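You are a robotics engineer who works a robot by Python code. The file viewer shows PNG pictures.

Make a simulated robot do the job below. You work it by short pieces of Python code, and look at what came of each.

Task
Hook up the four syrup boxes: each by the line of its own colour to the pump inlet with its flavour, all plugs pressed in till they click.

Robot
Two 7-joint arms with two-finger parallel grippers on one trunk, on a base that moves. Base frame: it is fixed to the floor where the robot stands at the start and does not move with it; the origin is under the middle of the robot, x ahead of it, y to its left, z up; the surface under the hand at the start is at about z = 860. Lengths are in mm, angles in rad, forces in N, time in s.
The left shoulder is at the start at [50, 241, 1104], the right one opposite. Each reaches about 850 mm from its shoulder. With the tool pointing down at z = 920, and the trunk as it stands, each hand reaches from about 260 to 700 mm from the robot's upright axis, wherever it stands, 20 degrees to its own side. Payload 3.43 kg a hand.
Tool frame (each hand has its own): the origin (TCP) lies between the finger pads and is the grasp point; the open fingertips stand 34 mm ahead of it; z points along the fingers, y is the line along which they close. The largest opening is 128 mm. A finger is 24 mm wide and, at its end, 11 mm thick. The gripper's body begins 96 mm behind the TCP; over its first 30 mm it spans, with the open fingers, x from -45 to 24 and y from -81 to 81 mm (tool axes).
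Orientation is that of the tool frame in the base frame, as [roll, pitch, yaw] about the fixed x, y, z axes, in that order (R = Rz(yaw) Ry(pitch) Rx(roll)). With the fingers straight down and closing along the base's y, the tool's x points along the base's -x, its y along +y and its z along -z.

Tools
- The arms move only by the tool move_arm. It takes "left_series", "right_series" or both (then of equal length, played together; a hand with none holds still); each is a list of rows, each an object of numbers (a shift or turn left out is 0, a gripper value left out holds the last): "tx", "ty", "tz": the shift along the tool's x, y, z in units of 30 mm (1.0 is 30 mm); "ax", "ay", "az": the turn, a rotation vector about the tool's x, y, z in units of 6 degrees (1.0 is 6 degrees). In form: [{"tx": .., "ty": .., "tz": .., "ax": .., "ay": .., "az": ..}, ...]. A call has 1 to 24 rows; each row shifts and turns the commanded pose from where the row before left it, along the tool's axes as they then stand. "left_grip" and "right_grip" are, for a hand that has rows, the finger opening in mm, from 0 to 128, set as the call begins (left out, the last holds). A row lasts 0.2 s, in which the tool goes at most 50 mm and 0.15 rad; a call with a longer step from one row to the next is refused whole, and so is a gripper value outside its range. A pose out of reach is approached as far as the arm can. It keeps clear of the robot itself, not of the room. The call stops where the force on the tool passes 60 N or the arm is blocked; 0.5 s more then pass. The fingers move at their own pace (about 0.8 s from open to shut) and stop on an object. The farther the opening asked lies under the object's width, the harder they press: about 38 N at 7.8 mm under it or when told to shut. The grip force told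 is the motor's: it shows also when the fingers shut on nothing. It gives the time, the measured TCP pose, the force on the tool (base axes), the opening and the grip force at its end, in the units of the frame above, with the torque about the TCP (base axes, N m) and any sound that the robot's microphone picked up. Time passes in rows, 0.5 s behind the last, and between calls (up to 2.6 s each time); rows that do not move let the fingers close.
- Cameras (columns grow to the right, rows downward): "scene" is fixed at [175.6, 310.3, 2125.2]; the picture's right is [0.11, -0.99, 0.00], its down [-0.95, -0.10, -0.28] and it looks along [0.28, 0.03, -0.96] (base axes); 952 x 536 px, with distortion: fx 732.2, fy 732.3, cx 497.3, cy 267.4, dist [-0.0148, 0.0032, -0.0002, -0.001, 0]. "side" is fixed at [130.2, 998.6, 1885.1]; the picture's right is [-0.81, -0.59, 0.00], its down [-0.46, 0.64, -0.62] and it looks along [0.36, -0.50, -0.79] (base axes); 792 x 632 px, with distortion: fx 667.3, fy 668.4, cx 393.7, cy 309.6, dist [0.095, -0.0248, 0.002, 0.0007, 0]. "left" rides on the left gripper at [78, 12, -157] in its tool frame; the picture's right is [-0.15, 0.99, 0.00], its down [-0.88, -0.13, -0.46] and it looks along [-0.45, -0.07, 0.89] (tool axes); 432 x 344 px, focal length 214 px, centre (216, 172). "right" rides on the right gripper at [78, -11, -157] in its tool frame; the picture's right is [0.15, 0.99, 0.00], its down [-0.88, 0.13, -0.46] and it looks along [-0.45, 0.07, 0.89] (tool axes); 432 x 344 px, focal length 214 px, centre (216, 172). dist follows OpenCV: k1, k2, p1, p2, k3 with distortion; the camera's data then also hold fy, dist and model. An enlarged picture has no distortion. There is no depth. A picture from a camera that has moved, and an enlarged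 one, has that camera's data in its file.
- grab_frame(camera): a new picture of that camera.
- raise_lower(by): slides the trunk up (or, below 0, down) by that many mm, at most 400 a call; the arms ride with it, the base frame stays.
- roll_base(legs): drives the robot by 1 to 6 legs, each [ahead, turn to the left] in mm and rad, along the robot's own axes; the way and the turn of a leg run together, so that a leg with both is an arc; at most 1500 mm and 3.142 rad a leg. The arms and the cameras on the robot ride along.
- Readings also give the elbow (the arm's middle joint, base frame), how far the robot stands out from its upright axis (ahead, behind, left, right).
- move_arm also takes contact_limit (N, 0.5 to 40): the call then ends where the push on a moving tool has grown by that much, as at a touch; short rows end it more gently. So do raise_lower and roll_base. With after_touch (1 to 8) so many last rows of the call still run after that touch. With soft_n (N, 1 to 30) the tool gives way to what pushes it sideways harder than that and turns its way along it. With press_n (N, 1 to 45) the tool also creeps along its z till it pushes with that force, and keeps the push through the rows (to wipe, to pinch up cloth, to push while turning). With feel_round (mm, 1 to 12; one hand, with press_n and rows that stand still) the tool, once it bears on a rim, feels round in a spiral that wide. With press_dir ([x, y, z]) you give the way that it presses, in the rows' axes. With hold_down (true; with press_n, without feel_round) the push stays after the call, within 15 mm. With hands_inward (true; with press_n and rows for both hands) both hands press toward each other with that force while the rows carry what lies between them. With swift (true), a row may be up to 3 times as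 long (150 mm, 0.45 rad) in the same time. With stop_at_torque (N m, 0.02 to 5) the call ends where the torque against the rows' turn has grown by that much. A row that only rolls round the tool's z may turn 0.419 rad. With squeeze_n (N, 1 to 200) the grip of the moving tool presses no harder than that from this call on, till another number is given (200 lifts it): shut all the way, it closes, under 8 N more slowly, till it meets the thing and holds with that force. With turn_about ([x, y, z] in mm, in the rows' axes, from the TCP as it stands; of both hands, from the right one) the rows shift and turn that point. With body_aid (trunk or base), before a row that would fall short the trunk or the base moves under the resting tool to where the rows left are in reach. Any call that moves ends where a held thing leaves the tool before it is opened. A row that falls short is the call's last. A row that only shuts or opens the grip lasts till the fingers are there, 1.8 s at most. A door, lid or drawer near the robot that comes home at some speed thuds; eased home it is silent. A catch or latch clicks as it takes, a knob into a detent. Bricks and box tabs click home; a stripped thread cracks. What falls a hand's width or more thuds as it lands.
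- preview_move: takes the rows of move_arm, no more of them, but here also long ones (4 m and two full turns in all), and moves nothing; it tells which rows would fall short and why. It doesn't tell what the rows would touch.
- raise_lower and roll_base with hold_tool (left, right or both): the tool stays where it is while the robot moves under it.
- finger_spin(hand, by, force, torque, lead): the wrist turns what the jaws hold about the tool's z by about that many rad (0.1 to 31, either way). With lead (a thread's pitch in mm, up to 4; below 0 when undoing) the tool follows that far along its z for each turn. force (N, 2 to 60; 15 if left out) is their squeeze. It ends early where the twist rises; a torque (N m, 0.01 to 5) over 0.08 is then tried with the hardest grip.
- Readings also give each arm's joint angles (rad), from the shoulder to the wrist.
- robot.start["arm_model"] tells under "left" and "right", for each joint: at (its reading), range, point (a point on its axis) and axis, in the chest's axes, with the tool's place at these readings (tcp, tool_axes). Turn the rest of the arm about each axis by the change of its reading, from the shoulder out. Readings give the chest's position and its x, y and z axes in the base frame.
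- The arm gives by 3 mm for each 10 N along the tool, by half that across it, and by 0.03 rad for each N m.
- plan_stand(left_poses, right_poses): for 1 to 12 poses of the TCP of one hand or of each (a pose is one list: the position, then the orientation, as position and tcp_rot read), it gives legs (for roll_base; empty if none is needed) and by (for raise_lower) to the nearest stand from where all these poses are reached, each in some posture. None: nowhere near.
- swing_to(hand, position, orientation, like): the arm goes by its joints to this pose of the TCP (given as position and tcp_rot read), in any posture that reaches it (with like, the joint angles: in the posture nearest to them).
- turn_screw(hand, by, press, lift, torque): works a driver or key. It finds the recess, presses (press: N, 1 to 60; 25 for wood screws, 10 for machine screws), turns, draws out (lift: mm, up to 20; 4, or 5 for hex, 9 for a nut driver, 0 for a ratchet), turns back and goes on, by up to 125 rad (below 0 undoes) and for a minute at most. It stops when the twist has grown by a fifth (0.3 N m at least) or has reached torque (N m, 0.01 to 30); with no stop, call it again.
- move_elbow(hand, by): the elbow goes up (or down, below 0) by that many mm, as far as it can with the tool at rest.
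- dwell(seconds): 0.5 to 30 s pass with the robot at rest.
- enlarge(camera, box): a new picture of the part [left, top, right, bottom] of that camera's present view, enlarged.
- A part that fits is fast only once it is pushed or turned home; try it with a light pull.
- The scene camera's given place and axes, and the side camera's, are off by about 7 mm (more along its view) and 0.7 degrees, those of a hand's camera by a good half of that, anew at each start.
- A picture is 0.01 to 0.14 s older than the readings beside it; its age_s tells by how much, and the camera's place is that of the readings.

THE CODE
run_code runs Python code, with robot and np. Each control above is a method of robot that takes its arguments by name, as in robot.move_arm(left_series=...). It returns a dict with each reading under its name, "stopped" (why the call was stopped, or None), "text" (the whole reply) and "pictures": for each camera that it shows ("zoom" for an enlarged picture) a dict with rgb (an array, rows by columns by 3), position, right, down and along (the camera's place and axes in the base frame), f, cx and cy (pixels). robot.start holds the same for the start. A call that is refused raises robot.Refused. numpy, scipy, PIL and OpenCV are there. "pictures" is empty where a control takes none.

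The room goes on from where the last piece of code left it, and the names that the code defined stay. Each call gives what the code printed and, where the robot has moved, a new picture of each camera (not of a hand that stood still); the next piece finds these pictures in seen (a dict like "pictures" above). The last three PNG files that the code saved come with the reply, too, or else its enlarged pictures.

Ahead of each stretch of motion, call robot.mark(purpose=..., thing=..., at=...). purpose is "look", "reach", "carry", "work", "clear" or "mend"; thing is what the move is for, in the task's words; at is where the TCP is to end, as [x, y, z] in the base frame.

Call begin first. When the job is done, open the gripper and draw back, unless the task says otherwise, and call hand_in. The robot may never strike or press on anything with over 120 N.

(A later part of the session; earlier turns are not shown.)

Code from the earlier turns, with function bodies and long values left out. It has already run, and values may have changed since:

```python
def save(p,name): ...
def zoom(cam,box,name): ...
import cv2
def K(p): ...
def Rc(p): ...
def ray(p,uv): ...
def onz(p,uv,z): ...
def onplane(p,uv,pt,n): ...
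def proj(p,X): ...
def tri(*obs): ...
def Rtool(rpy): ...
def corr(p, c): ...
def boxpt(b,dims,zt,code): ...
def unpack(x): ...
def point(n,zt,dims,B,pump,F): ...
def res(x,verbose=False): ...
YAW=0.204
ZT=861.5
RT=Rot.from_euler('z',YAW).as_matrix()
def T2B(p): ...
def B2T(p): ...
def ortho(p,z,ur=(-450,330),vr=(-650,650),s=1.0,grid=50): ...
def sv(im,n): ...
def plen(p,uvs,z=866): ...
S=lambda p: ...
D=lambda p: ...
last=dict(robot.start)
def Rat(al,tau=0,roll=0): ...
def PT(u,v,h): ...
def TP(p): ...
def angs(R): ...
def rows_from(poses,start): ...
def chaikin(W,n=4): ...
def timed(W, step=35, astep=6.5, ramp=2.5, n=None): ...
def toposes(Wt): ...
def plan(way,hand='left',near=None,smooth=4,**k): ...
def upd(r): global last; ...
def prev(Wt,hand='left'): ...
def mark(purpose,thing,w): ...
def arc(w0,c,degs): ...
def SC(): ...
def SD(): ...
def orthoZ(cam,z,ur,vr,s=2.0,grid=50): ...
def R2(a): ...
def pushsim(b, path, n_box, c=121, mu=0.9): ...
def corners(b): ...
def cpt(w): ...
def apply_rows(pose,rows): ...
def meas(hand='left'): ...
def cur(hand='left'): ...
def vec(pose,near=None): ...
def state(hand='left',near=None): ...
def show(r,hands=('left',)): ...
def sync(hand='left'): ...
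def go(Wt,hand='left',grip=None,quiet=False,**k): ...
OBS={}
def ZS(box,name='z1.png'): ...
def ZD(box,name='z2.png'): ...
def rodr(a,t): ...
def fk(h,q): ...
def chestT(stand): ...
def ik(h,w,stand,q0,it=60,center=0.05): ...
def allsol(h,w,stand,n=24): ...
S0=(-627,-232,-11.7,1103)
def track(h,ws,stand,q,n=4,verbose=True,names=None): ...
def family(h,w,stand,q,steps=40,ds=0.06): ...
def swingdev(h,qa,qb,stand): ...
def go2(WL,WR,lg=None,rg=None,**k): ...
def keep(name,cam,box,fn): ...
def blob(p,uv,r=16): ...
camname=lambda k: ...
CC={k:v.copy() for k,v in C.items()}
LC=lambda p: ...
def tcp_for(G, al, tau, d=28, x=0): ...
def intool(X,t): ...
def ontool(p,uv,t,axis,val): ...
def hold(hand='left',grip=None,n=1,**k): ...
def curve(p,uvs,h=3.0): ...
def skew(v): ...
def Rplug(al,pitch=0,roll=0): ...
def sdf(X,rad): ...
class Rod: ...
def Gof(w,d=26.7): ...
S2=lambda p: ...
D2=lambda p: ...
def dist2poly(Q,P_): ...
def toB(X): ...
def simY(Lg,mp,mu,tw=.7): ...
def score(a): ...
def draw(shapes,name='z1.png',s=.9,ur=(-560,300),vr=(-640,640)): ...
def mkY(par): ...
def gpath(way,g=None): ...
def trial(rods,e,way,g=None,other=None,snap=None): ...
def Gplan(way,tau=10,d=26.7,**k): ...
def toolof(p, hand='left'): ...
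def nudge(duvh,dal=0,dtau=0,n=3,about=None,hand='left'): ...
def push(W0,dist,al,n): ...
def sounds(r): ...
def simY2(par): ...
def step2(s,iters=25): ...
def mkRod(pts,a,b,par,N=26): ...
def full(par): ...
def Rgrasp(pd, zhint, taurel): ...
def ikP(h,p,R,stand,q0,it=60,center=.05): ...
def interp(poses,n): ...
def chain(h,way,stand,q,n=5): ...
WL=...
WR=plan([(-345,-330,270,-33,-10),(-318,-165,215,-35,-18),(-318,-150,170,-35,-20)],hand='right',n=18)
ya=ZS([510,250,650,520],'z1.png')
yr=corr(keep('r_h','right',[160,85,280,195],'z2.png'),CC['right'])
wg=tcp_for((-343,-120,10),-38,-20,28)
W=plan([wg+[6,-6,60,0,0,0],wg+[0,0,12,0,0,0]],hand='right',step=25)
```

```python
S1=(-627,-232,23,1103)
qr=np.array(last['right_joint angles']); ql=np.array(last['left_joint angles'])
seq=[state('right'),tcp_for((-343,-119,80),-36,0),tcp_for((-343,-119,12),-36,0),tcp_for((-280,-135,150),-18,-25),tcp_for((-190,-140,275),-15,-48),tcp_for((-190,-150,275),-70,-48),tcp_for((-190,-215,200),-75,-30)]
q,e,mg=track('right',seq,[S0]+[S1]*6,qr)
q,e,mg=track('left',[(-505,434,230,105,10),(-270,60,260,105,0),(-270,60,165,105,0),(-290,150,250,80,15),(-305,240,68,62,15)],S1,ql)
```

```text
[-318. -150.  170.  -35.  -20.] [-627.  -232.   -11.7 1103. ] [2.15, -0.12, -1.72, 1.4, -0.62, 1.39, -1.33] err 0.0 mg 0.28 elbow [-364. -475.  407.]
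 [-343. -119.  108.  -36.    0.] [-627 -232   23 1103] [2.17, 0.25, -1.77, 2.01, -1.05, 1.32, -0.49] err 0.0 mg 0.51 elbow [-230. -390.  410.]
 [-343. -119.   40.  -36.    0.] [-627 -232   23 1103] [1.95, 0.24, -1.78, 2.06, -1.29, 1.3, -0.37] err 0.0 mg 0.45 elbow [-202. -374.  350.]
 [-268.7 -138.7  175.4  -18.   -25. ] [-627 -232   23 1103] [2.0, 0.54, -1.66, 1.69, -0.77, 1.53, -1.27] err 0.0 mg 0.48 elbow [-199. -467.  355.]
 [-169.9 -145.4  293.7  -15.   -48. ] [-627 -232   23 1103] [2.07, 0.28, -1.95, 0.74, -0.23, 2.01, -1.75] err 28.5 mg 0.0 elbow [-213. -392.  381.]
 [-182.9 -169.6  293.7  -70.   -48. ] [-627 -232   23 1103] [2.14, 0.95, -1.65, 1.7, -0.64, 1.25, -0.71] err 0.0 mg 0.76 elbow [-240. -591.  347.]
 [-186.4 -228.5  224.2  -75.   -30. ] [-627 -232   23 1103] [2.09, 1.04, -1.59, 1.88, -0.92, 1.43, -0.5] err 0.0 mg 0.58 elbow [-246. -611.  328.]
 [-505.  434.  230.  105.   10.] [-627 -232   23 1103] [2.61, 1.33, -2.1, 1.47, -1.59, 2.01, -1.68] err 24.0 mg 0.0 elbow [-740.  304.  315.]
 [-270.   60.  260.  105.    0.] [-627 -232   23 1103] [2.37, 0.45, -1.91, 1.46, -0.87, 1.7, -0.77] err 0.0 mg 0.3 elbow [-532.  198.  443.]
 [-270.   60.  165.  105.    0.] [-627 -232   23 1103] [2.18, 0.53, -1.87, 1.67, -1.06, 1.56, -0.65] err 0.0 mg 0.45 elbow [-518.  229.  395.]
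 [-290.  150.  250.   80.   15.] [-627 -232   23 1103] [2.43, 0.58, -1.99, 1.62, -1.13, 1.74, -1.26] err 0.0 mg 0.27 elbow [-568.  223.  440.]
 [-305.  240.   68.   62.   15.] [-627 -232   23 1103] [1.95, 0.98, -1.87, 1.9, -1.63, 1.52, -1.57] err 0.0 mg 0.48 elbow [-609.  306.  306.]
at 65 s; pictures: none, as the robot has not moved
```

```python
mark('mend','yellow line, hanging end',(-343,-119,40))
r=upd(robot.roll_base(legs=[[0,0.6]],hold_tool='right')); sync('left'); sync('right'); show(r,('left','right')); print(sounds(r))
def stand_now():
    x,y,h=last['robot x, y, heading']; u=B2T([*last['chest position']]); return (round(u[0]),round(u[1]),round(np.degrees(h-YAW),1),round(u[2]))
print(stand_now())
wg=tcp_for((-343,-119,12),-36,0)
W=plan([wg+[3,-3,70,0,0,0],wg+[0,0,30,0,0,0]],hand='right',step=25); print(prev(np.vstack([W,wg]),'right'))
```

```text
left meas [-507.6  439.8  232.3  104.3   10.2   -0. ] aim [-507.6  439.8  232.3  104.3   10.2   -0. ] F [-0.1 -0.1 -0.3] T [0.0, 0.05, 0.0] w 34.4 gf 0.0 q [2.8, 1.3, -2.36, 1.46, -1.53, 2.0, -1.71]
right meas [-319.7 -149.   173.1  -34.5  -20.1    0.3] aim [-319.7 -149.   173.1  -34.5  -20.1    0.3] F [-0.6 -0.3 -0.4] T [-0.02, 0.0, 0.0] w 45.4 gf 0.0 q [2.62, 0.42, -2.26, 1.98, -0.35, 1.06, -1.24]
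t 70.7 stopped None {} base [-1.3, 1.9, 0.606] chest [-0.4, 0.7, 1103.2]
[]
(-627, -231, np.float64(23.0), 1103)
every row is in reach
at 71 s; pictures: scene, left, side
```

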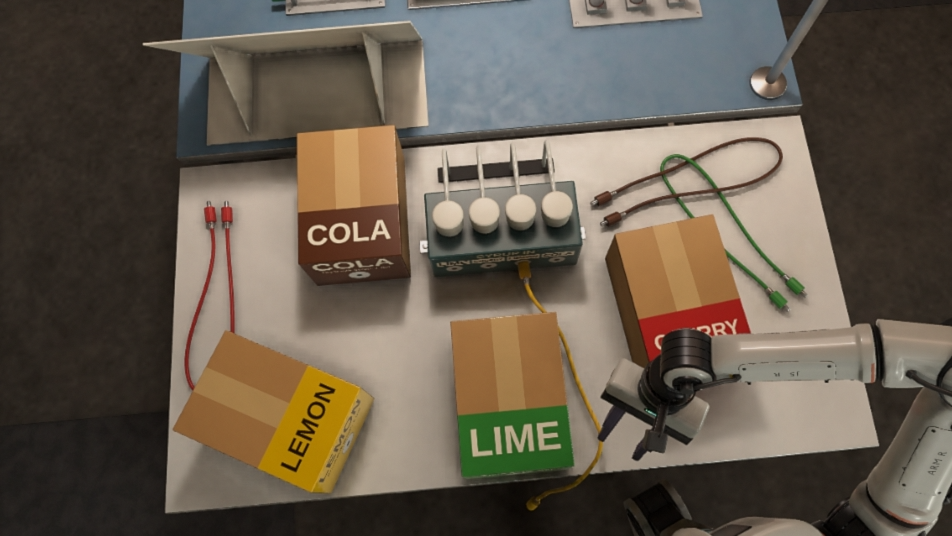

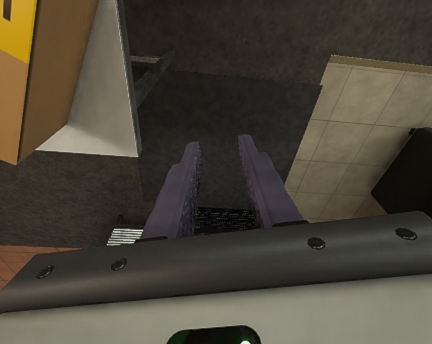

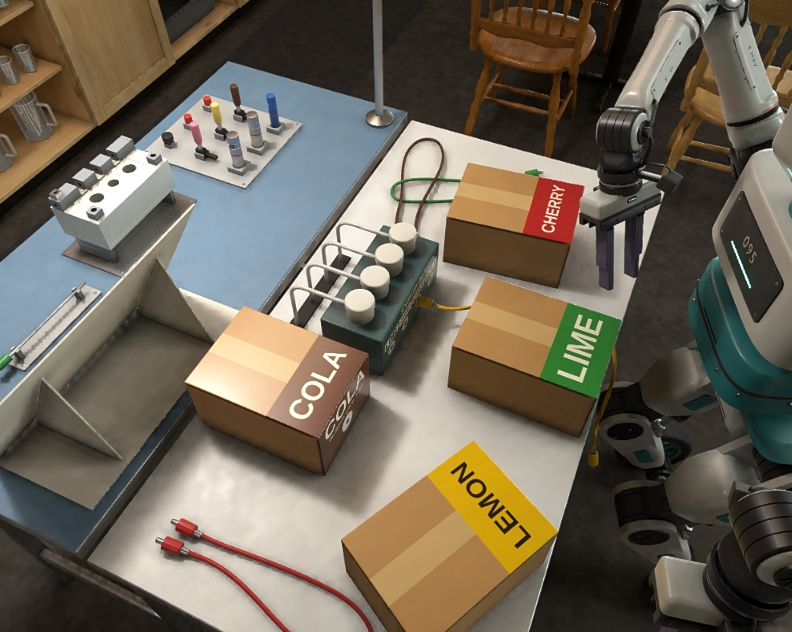

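```python
OBS['floorL']=dict(seen['left'])
wg=np.array([-343,-119,39,-36,0,0.])
W=plan([wg+[3,-3,75,0,0,0],wg+[0,0,40,0,0,0],wg],hand='right',step=22)
r=go(W,'right',grip=32)
keep('r_h','right',[160,110,280,205],'z1.png')
```

```text
right meas [-342.6 -117.6   38.6  -35.8    0.    -0.2] aim [-343. -119.   39.  -36.    0.   -0.] F [-0.8  0.2 -0.2] T [-0.04, 0.02, -0.05] w 32.3 gf 0.2 q [2.53, -0.06, -2.27, 2.05, -0.65, 0.74, -0.82]
t 72.8 stopped None {} base [-1.3, 1.9, 0.606] chest [-0.2, 0.7, 1103.2]
at 73 s; pictures: scene, right, side, z1.png
```

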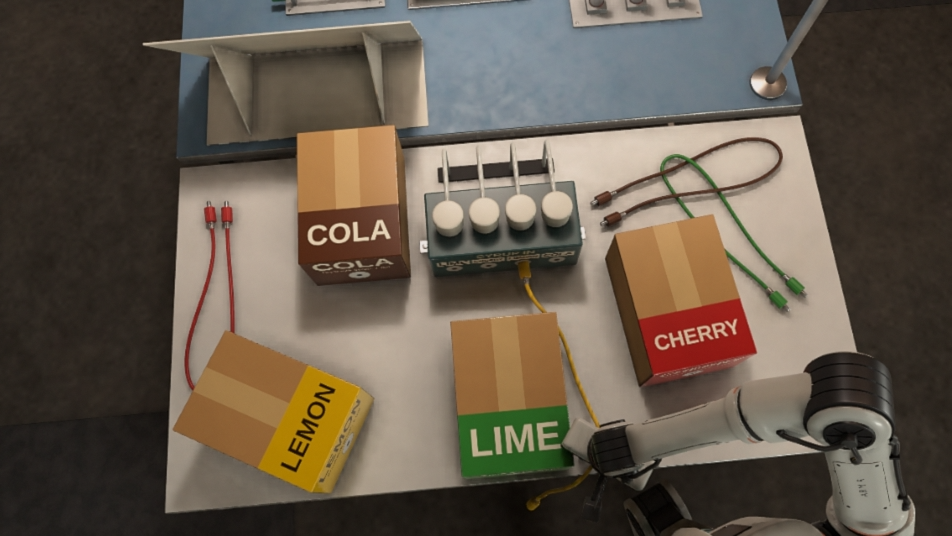

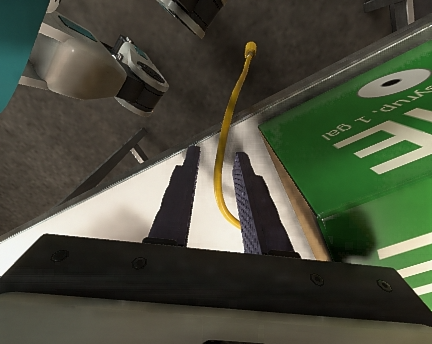

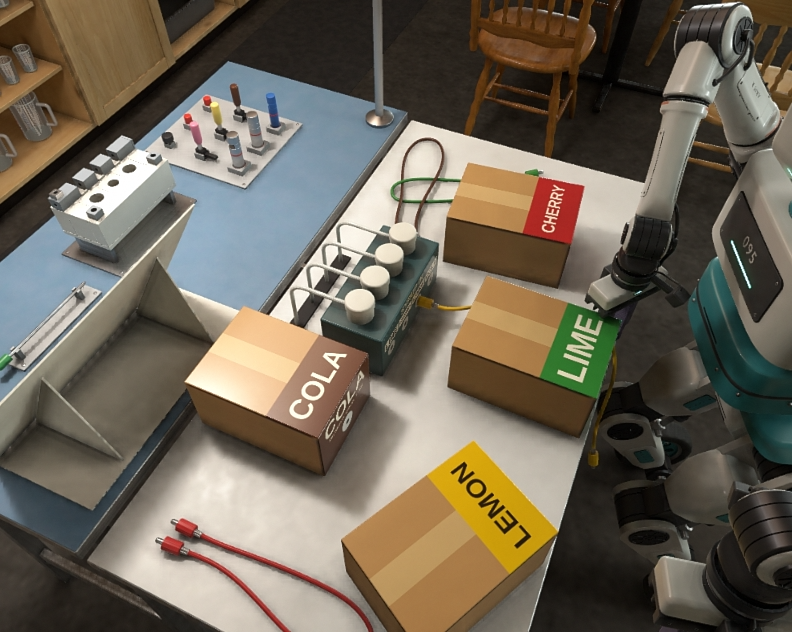

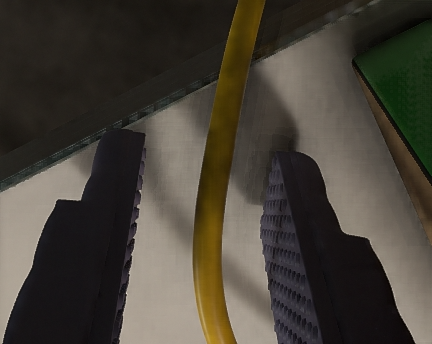

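```python
keep('lime0','right',[350,55,432,120],'z3.png')
r=hold('right',grip=0)
W=plan([tcp_for((-335,-125,60),-33,-8,24),tcp_for((-280,-135,160),-30,-28,24),tcp_for((-195,-140,270),-32,-45,24)],hand='right',step=17,astep=4)
print(len(W),prev(W,'right'))
r=go(W,'right')
```

```text
right meas [-342.5 -117.4   40.1  -35.7   -0.1   -0.1] aim [-343. -119.   39.  -36.    0.   -0.] F [2.4 0.3 0.4] T [-0.04, -0.0, 0.01] w 6.3 gf 38.1 q [2.53, -0.06, -2.28, 2.05, -0.65, 0.74, -0.82]
t 73.8 stopped None {'left_mean force': [-0.18, 0.19, 0.09], 'right_mean force': [0.89, 0.58, 0.09]} base [-1.3, 1.9, 0.606] chest [-0.1, 0.8, 1103.2]
21 every row is in reach
right meas [-180.6 -147.5  287.4  -31.8  -44.7    0.1] aim [-180.6 -149.   287.   -32.   -45.    -0. ] F [-0.7  1.5 -2.4] T [-0.02, -0.05, 0.03] w 6.3 gf 37.6 q [2.22, 0.5, -2.03, 1.15, -0.23, 1.7, -1.52]
t 78.6 stopped None {} base [-1.3, 1.9, 0.606] chest [-0.2, 0.9, 1103.4]
at 79 s; pictures: scene, right, side, z3.png
```

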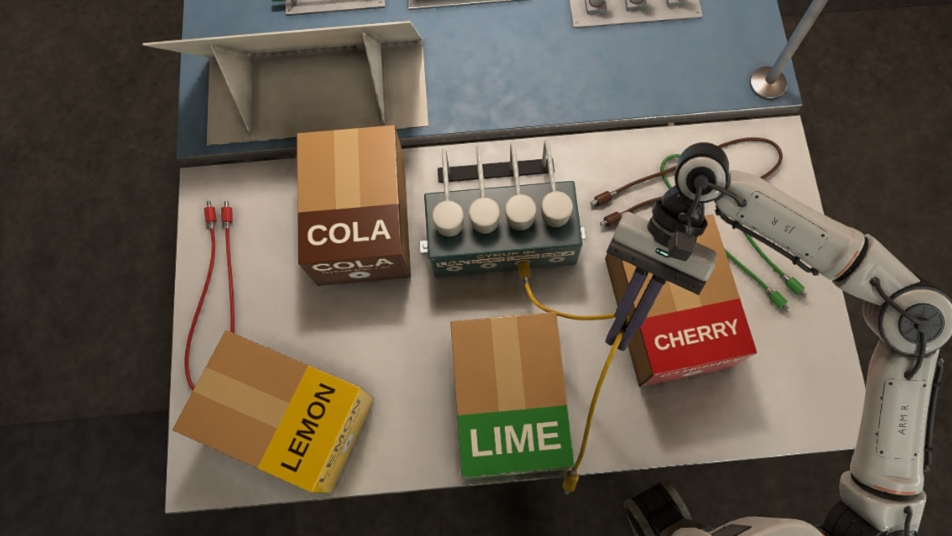

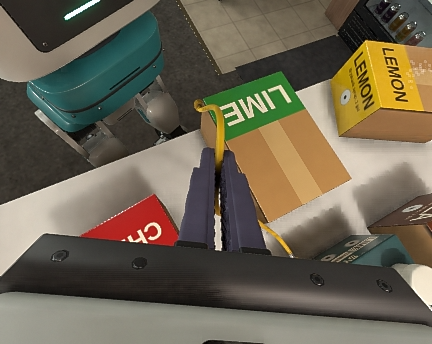

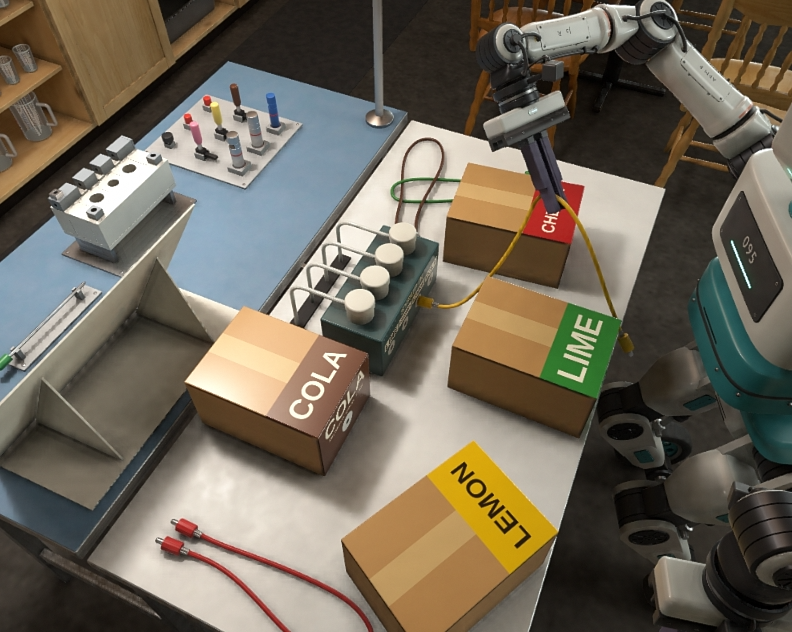

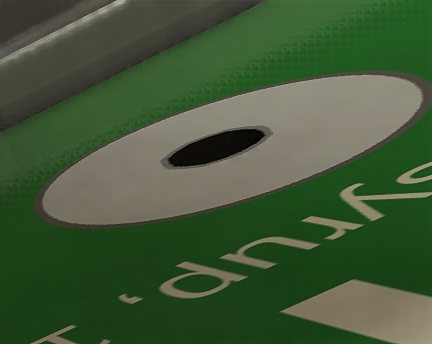

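```python
ya=ZS([510,260,650,510],'z1.png'); yb=ZD([410,170,660,370],'z2.png')
for n,(a,b) in {'body':((569,483),(626,342)),'fer':((574,470),(621,330))}.items():
    X,e=tri((SC(),a),(SD(),b)); print(n,TP(X),e)
```

```text
body [-377.1  -65.3   85.4] [1.3, 1.3]
fer [-360.8  -73.5  101.9] [0.5, 0.5]
at 79 s; pictures: z1.png, z2.png
```

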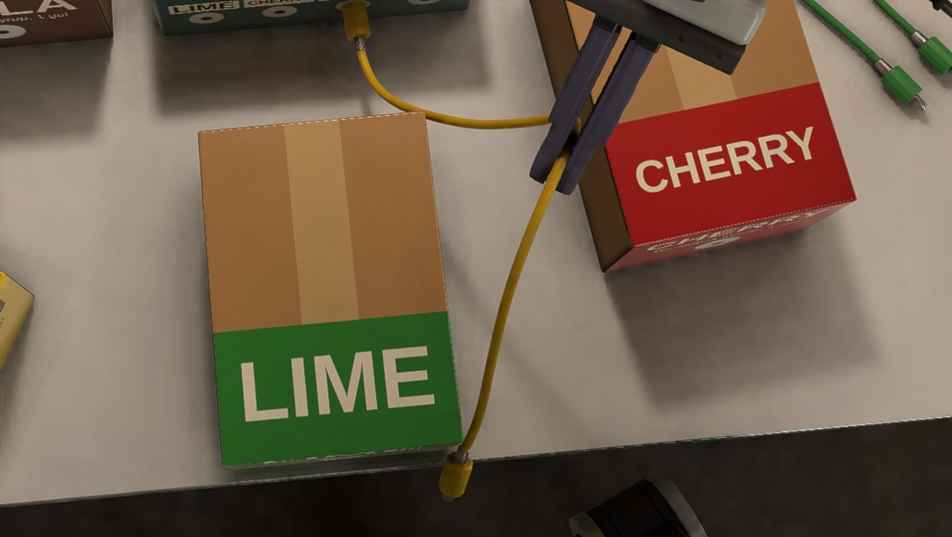

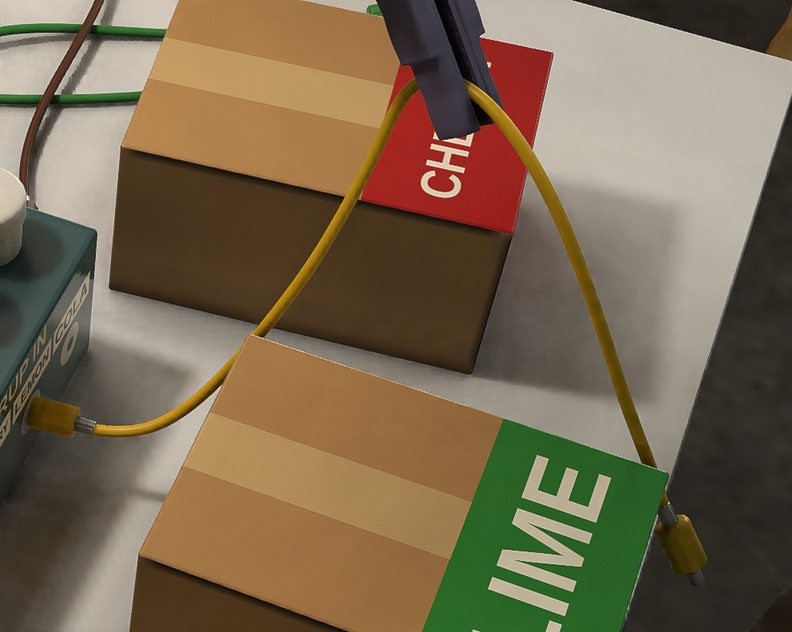

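```python
for al in (-25,-35,-45):
  for tau in (-65,-75,-85):
    w=tcp_for((-165,-140,288),al,tau,24)
    print(al,tau,prev(plan([w],hand='right',smooth=0,n=6),'right')[:150])
```

```text
-25 -65 every row is in reach
-25 -75 every row is in reach
-25 -85 every row is in reach
-35 -65 every row is in reach
-35 -75 every row is in reach
-35 -85 every row is in reach
-45 -65 every row is in reach
-45 -75 every row is in reach
-45 -85 every row is in reach
at 79 s; pictures: scene, side
```

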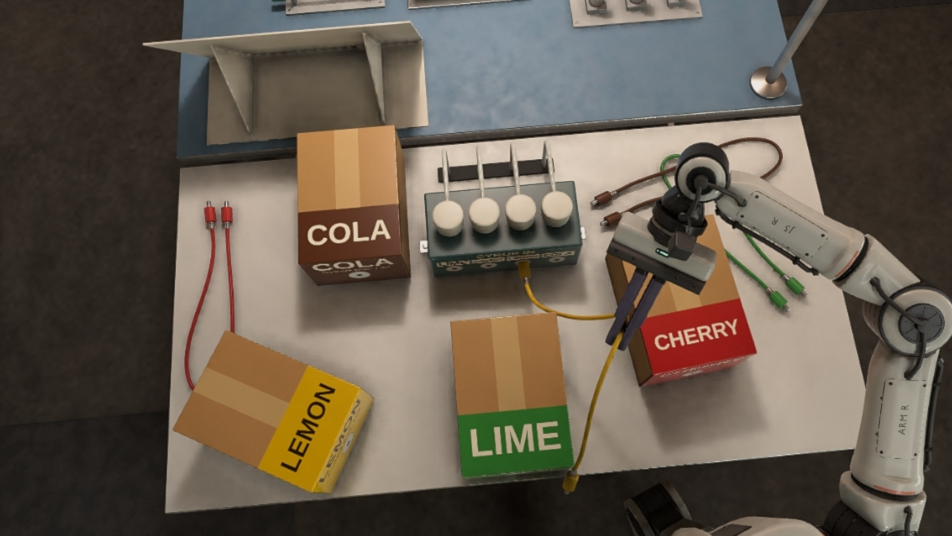

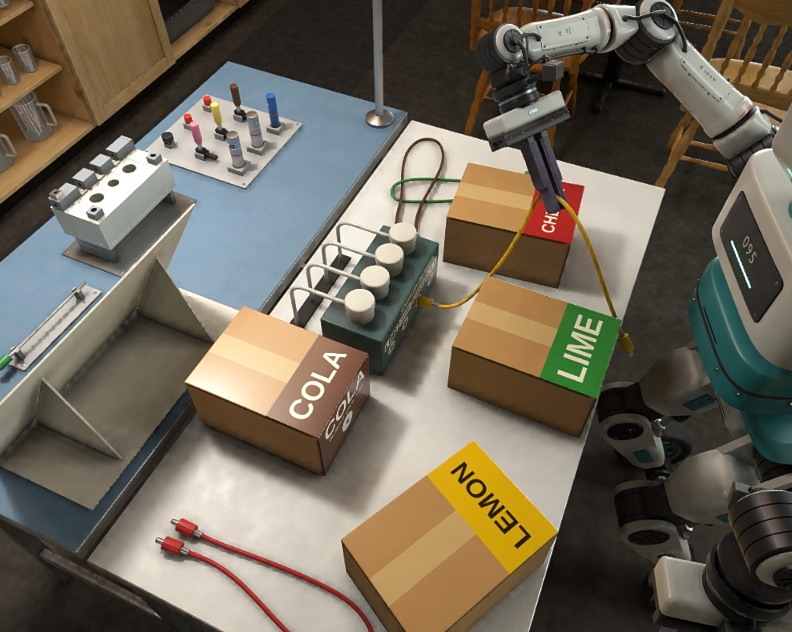

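```python
W=plan([tcp_for((-165,-138,290),-30,-78,24)],hand='right',smooth=0,step=12,astep=4)
r=go(W,'right')
def colmask(p,col):
    hsv=cv2.cvtColor(np.asarray(p['rgb']).astype('uint8'),cv2.COLOR_RGB2HSV); return hsv
ya=ZS([470,330,650,520],'z1.png'); yb=ZD([500,170,700,380],'z2.png')
```

```text
right meas [-144.9 -148.4  296.4  -30.1  -77.7   -0.1] aim [-144.7 -149.7  295.   -30.   -78.     0. ] F [0.5 0.3 0. ] T [-0.09, -0.12, -0.02] w 6.0 gf 38.1 q [1.87, 0.47, -1.9, 0.8, 0.12, 1.92, -1.59]
t 81.2 stopped None {} base [-1.3, 1.9, 0.606] chest [-0.2, 0.7, 1105.5]
at 81 s; pictures: scene, right, side, z1.png, z2.png
```

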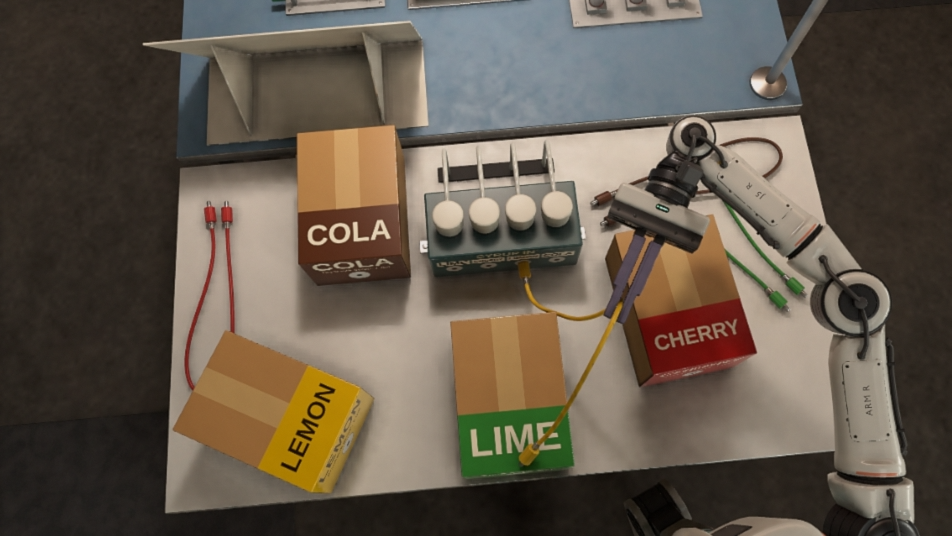

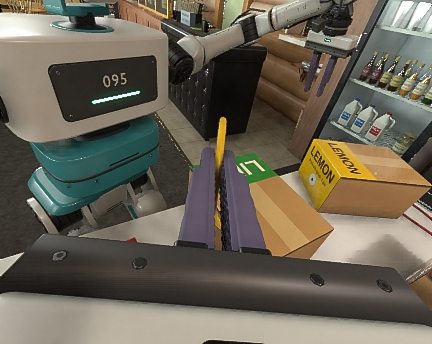

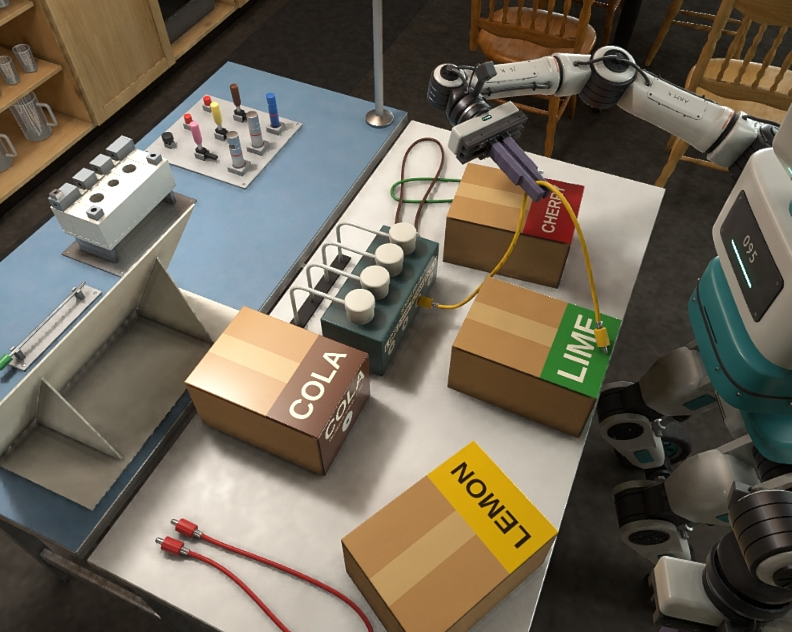

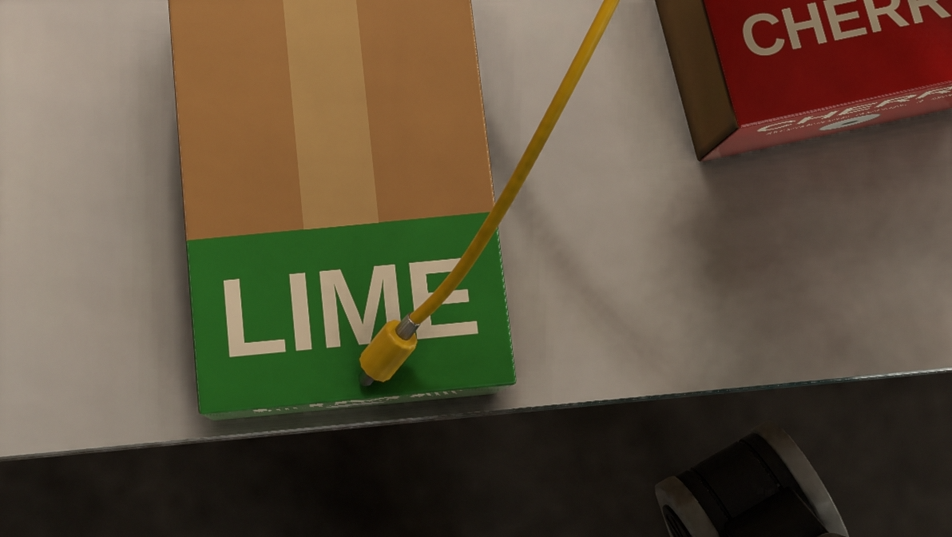

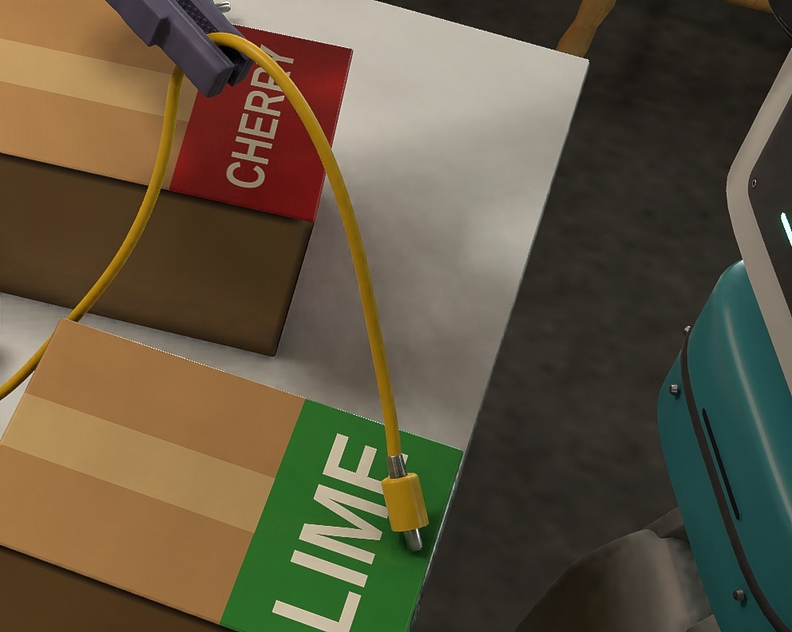

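```python
WR=plan([tcp_for((-160,-150,296),-60,-80,24),tcp_for((-162,-185,275),-70,-68,24),tcp_for((-165,-228,170),-72,-33,24)],hand='right',n=22)
WL=plan([(-430,330,270,105,10),(-290,130,280,107,10),(-262,60,250,108,10)],near=105,n=22)
print(robot.preview_move(left_series=rows_from(toposes(WL),cur()),right_series=rows_from(toposes(WR),cur('right')))['text'])
mark('mend','yellow line, hanging end',WR[-1])
r=go2(WL,WR,lg=40)
keep('yB','left',[156,60,276,156],'z1.png'); yb=ZD([470,250,630,380],'z2.png')
```

```text
every row is in reach
left meas [-263.    58.4  249.6  108.2   10.    -0.1] aim [-262.   60.  250.  108.   10.    0.] F [-0.   0.3  0.2] T [0.01, 0.03, -0.02] w 39.7 gf 0.1 q [2.41, 0.31, -2.01, 1.43, -0.9, 1.73, -0.72]
right meas [-162.7 -239.2  192.   -71.7  -33.5   -0.2] aim [-161.  -240.4  190.1  -72.   -33.    -0. ] F [-0.6  2.1 -0.2] T [0.11, -0.02, 0.05] w 6.5 gf 37.3 q [2.4, 1.03, -2.14, 1.84, -0.72, 1.22, -0.85]
t 86.0 stopped None {} base [-1.3, 1.9, 0.606] chest [-0.3, -0.7, 1104.5]
at 86 s; pictures: scene, right, left, side, z1.png, z2.png
```

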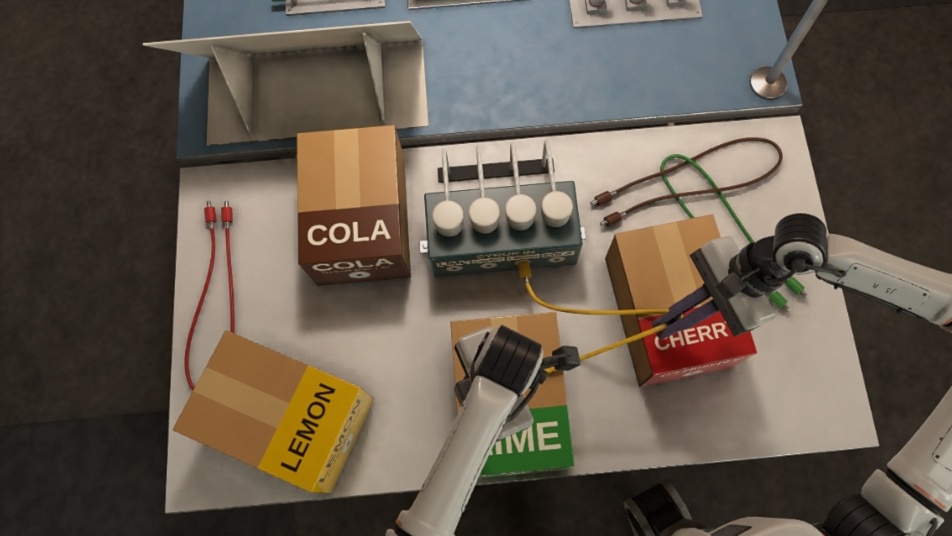

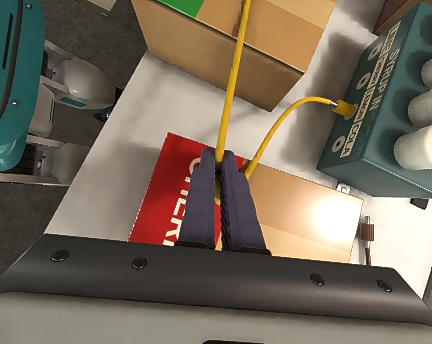

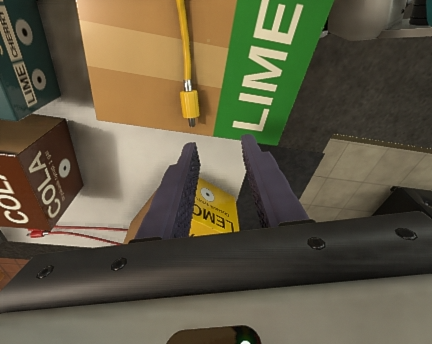

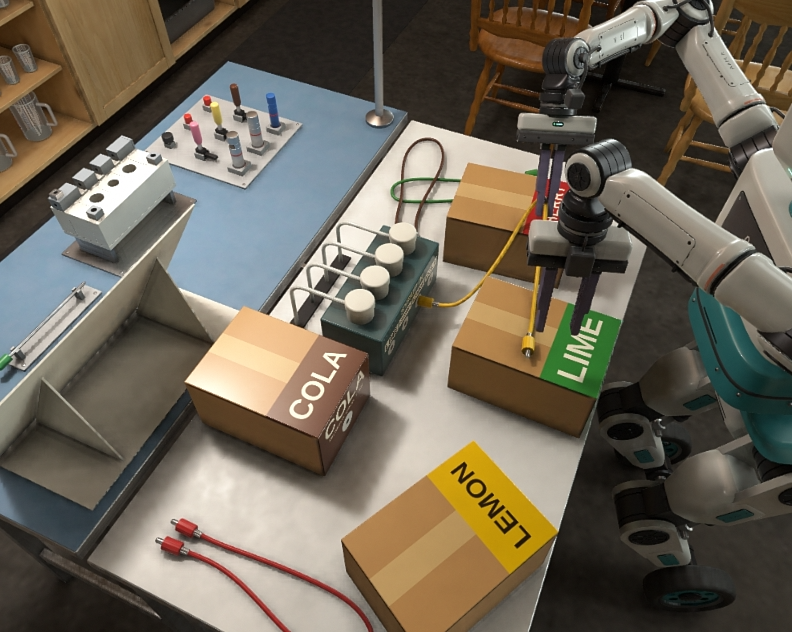

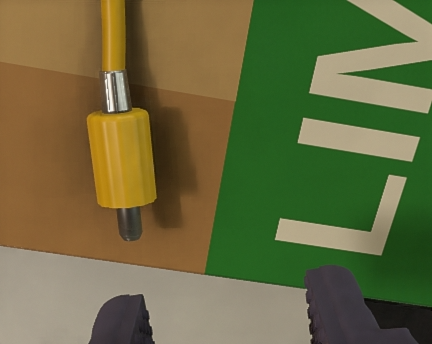

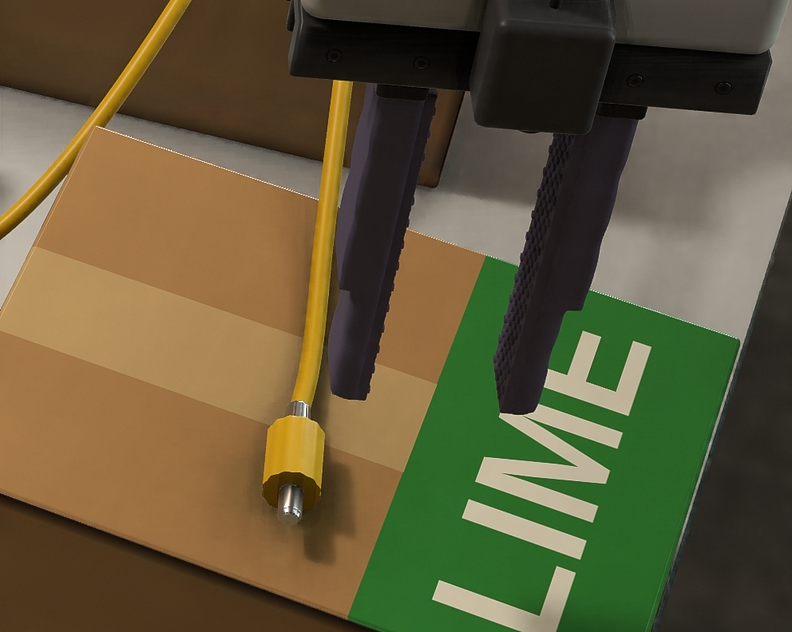

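```python
h_=LC(OBS['yB'])
tip,e1=tri((h_,(131,236)),(yb,(289,517))); fer,e2=tri((h_,(114,71)),(yb,(302,402))); tip,fer=TP(tip),TP(fer); print(tip,e1,fer,e2)
c1,e=tri((h_,(206,272)),(yb,(349,617))); print('top',TP(c1),e)
def plugG(tip,fer):
    d=tip-fer; L=np.linalg.norm(d); d=d/L; return (tip+fer)/2-2.0*d,np.degrees(np.arctan2(d[1],d[0])),np.degrees(np.arcsin(d[2])),L
G,al,pt,L=plugG(tip,fer); print(G,al,pt,L)
def ybias(G,al,b=1.3): a=np.radians(al); return np.array(G,float)-b*np.array([-np.sin(a),np.cos(a),0])
wg=tcp_for(ybias(G,al),al,12,26.5); print(wg)
W=plan([wg+[0,0,45,0,0,0],wg+[0,0,6,0,0,0]],near=105,step=20); print(prev(W))
mark('reach','yellow line plug',wg)
r=go(W,grip=34)
keep('y2','left',[160,110,280,205],'z1.png'); yb=ZD([490,300,570,364],'z2.png')
```

```text
[-235.9   77.9  145.5] [1.2, 1.2] [-225.2   27.2  140.6] [1.1, 1.1]
top [-264.7   95.8  129. ] [1.1, 1.1]
[-230.1   50.6  142.9] 101.99760506030081 5.363058777850385 52.03135106528814
[-227.7   45.5  168.8  102.    12.     0. ]
every row is in reach
left meas [-227.6   46.2  174.   102.3   11.8    0. ] aim [-227.7   45.5  174.8  102.    12.     0. ] F [ 0.8 -0.1  0.4] T [-0.01, 0.01, 0.0] w 34.3 gf 0.0 q [2.28, 0.22, -2.05, 1.43, -0.99, 1.58, -0.77]
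t 87.9 stopped None {} base [-1.3, 1.9, 0.606] chest [-1.0, -0.6, 1103.3]
at 88 s; pictures: scene, left, side, z1.png, z2.png
```

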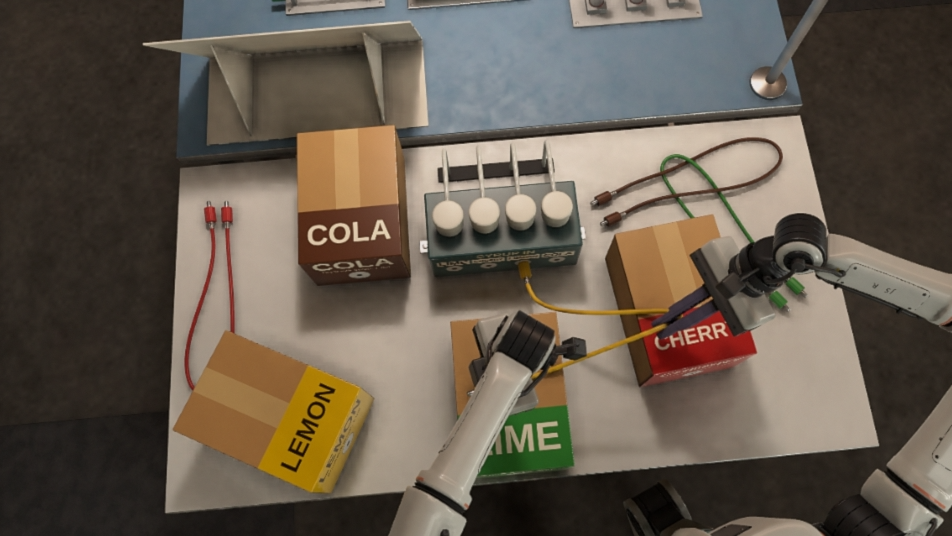

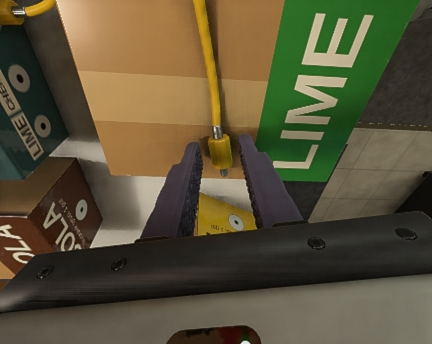

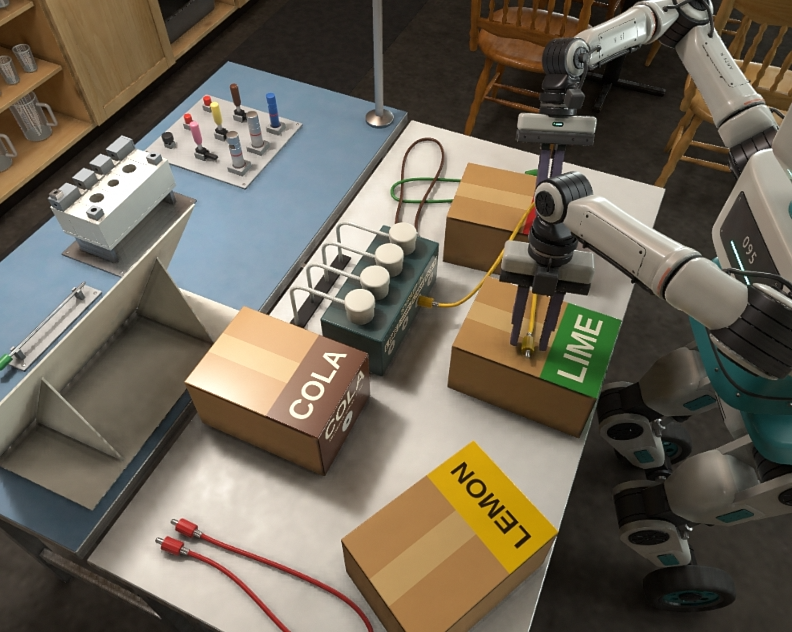

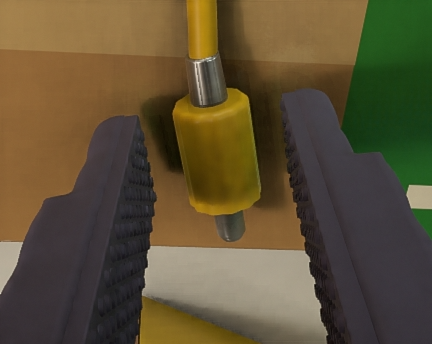

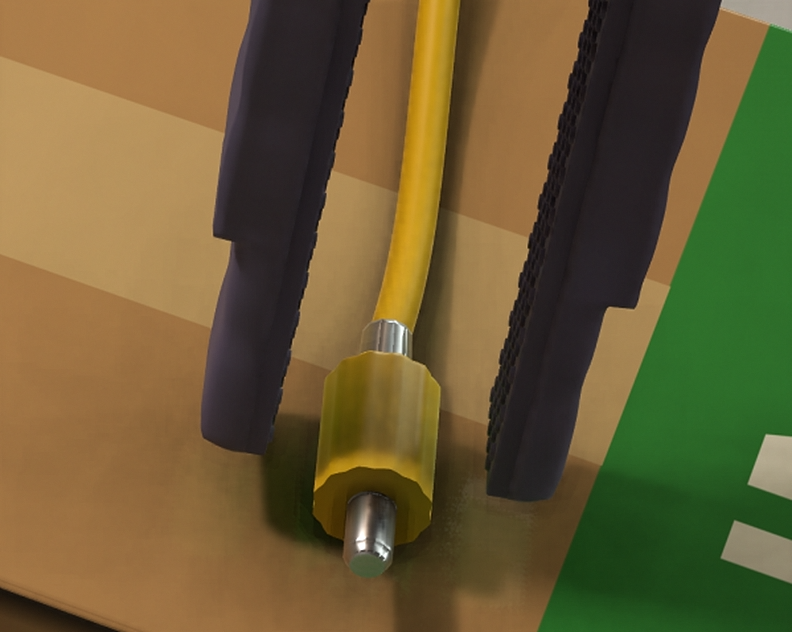

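```python
h_=LC(OBS['y2']); tl=toolof(OBS['y2'])
tip,e1=tri((h_,(231,235)),(yb,(368,562))); fer,e2=tri((h_,(204,60)),(yb,(388,338))); print(TP(tip),e1,TP(fer),e2,intool(tip,tl),intool(fer,tl))
print(plugG(TP(tip),TP(fer)))
```

```text
[-235.4   78.3  144. ] [1.7, 1.7] [-224.5   28.7  137.6] [1.4, 1.4] [-26.6   1.3  35.8] [24.4  1.1 31.7]
(array([-229.5,   51.5,  140.6]), np.float64(102.49505858313202), np.float64(7.187250807028813), np.float64(51.14627139137525))
at 88 s; pictures: none, as the robot has not moved
```

```python
wg=tcp_for(ybias((-229.4,51.0,141.0),102.4),102.4,18,26.5)
r=go(plan([wg],near=105,smooth=0,n=4))
r=hold('left',grip=0)
keep('y3','left',[160,110,280,205],'z1.png'); yb=ZD([490,300,570,364],'z2.png')
```

```text
left meas [-227.3   44.6  165.9  102.2   17.8   -0.1] aim [-226.4   43.3  166.2  102.4   18.    -0. ] F [-0.3  0.1 -0.5] T [0.03, 0.0, -0.01] w 34.3 gf 0.0 q [2.28, 0.15, -2.08, 1.42, -1.02, 1.61, -0.73]
t 89.2 stopped None {} base [-1.3, 1.9, 0.606] chest [-0.9, -0.6, 1103.3]
left meas [-227.2   42.2  165.1  102.7   17.8   -0.1] aim [-226.4   43.3  166.2  102.4   18.    -0. ] F [ 0.  -0.3  0.4] T [0.01, 0.02, 0.04] w 17.5 gf 38.7 q [2.27, 0.15, -2.08, 1.42, -1.02, 1.61, -0.72]
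t 89.9 stopped None {'left_mean force': [-0.06, 0.08, 0.45], 'right_mean force': [-0.52, 1.03, -0.19]} base [-1.3, 1.9, 0.606] chest [-0.9, -0.7, 1103.3]
at 90 s; pictures: scene, left, side, z1.png, z2.png
```

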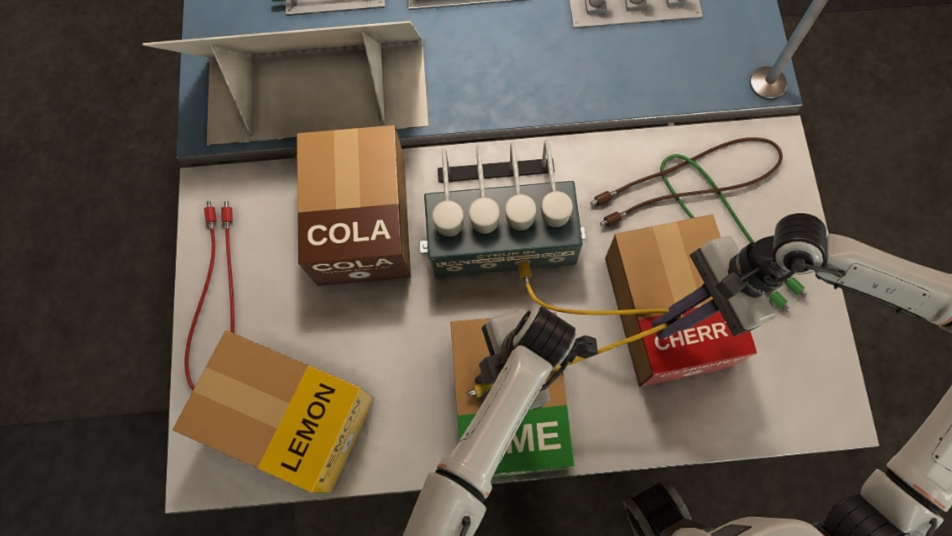

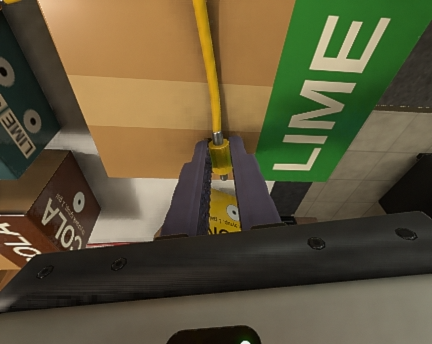

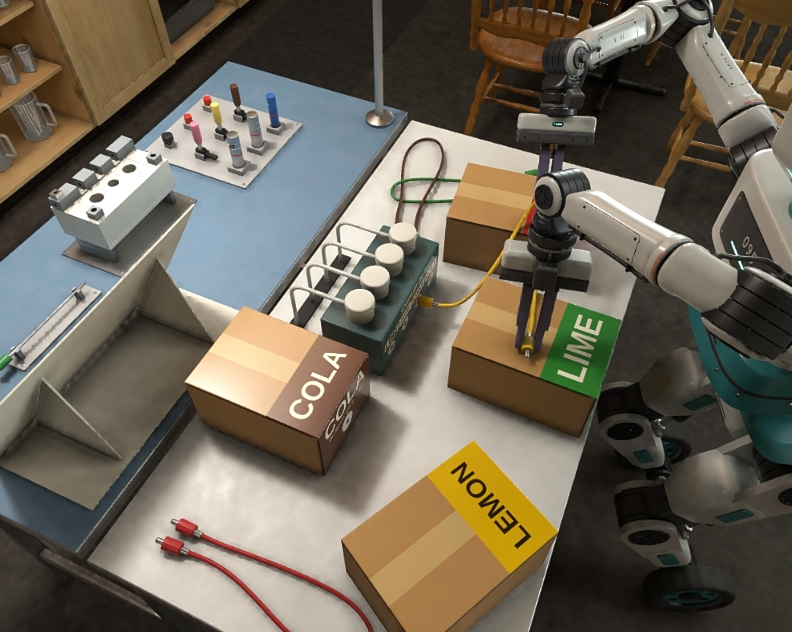

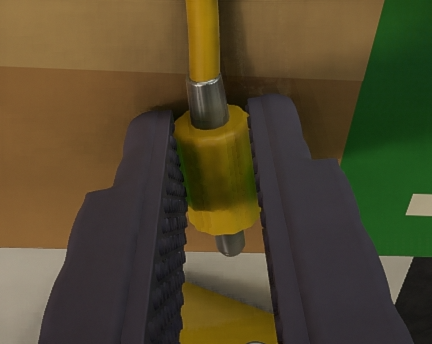

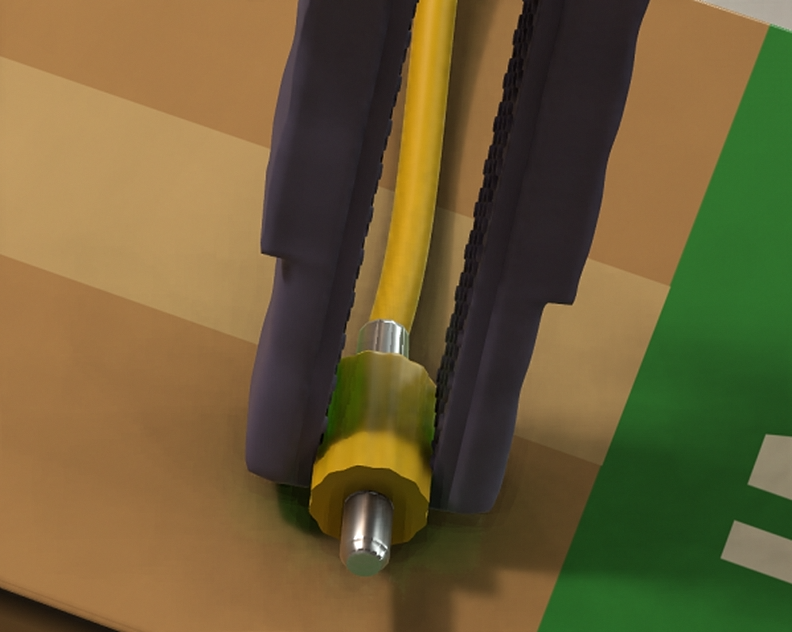

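```python
h_=LC(OBS['y3']); tl=toolof(OBS['y3'])
tip,e1=tri((h_,(231,250)),(yb,(364,561))); fer,e2=tri((h_,(204,80)),(yb,(384,338))); print(intool(tip,tl),intool(fer,tl),e1,e2)
lem=LC(OBS['yB']); 
pR,RR=cur('right'); sR=state('right'); zt_=RT.T@RR[:,2]
w1=np.r_[sR[:3]-zt_*45,sR[3:]]; 
WR=np.vstack([[sR,sR],timed(chaikin([sR,w1,np.r_[sR[:3]-zt_*90+[0,-20,20],sR[3],-25,0],(-250,-440,300,-60,-5,0)]),n=18)])
sL=state(near=105)
WL=np.vstack([[sL]*4,timed(chaikin([sL,tcp_for((-230,58,190),102,16),tcp_for((-262,150,215),85,13),tcp_for((-285,215,140),70,12)]),n=16)])
print(robot.preview_move(left_series=rows_from(toposes(WL),cur()),right_series=rows_from(toposes(WR),cur('right')))['text'])
mark('carry','yellow line plug',(-300,258,68))
r=go2(WL,WR,rg=40)
```

```text
[-28.7   0.3  31.3] [22.2  0.4 22.5] [1.1, 1.1] [1.0, 1.0]
right hand would fall short: row 19, 20 (row 19: joint 1, 6 at its end (1 is at the shoulder); short by 12.0 mm and 0.035 rad; another posture of the arm reaches the last pose; with body_aid the robot looks for a place from which the rows are in reach)
left meas [-286.5  205.3  169.9   70.6   12.    -0. ] aim [-287.   209.5  167.4   70.    12.     0. ] F [ 0.5 -1.2  0.7] T [-0.01, -0.06, 0.02] w 17.5 gf 38.0 q [2.32, 0.75, -2.09, 1.7, -1.26, 1.56, -1.5]
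right meas [-241.1 -425.7  299.5  -60.9   -6.7    0. ] aim [-250. -440.  300.  -60.   -5.   -0.] F [0.7 0.5 0.1] T [0.05, 0.04, 0.03] w 40.0 gf 0.1 q [2.96, 1.17, -2.17, 1.89, -0.76, 2.01, -0.88]
t 94.6 stopped None {'right hand out of reach, approached as far as the arm can': 'row 19 (row 19: joint 1, 6 at its end (1 is at the shoulder); short by 12.0 mm and 0.035 rad)'} base [-1.3, 1.9, 0.606] chest [0.7, -0.7, 1103.5]
at 95 s; pictures: scene, right, left, side
```

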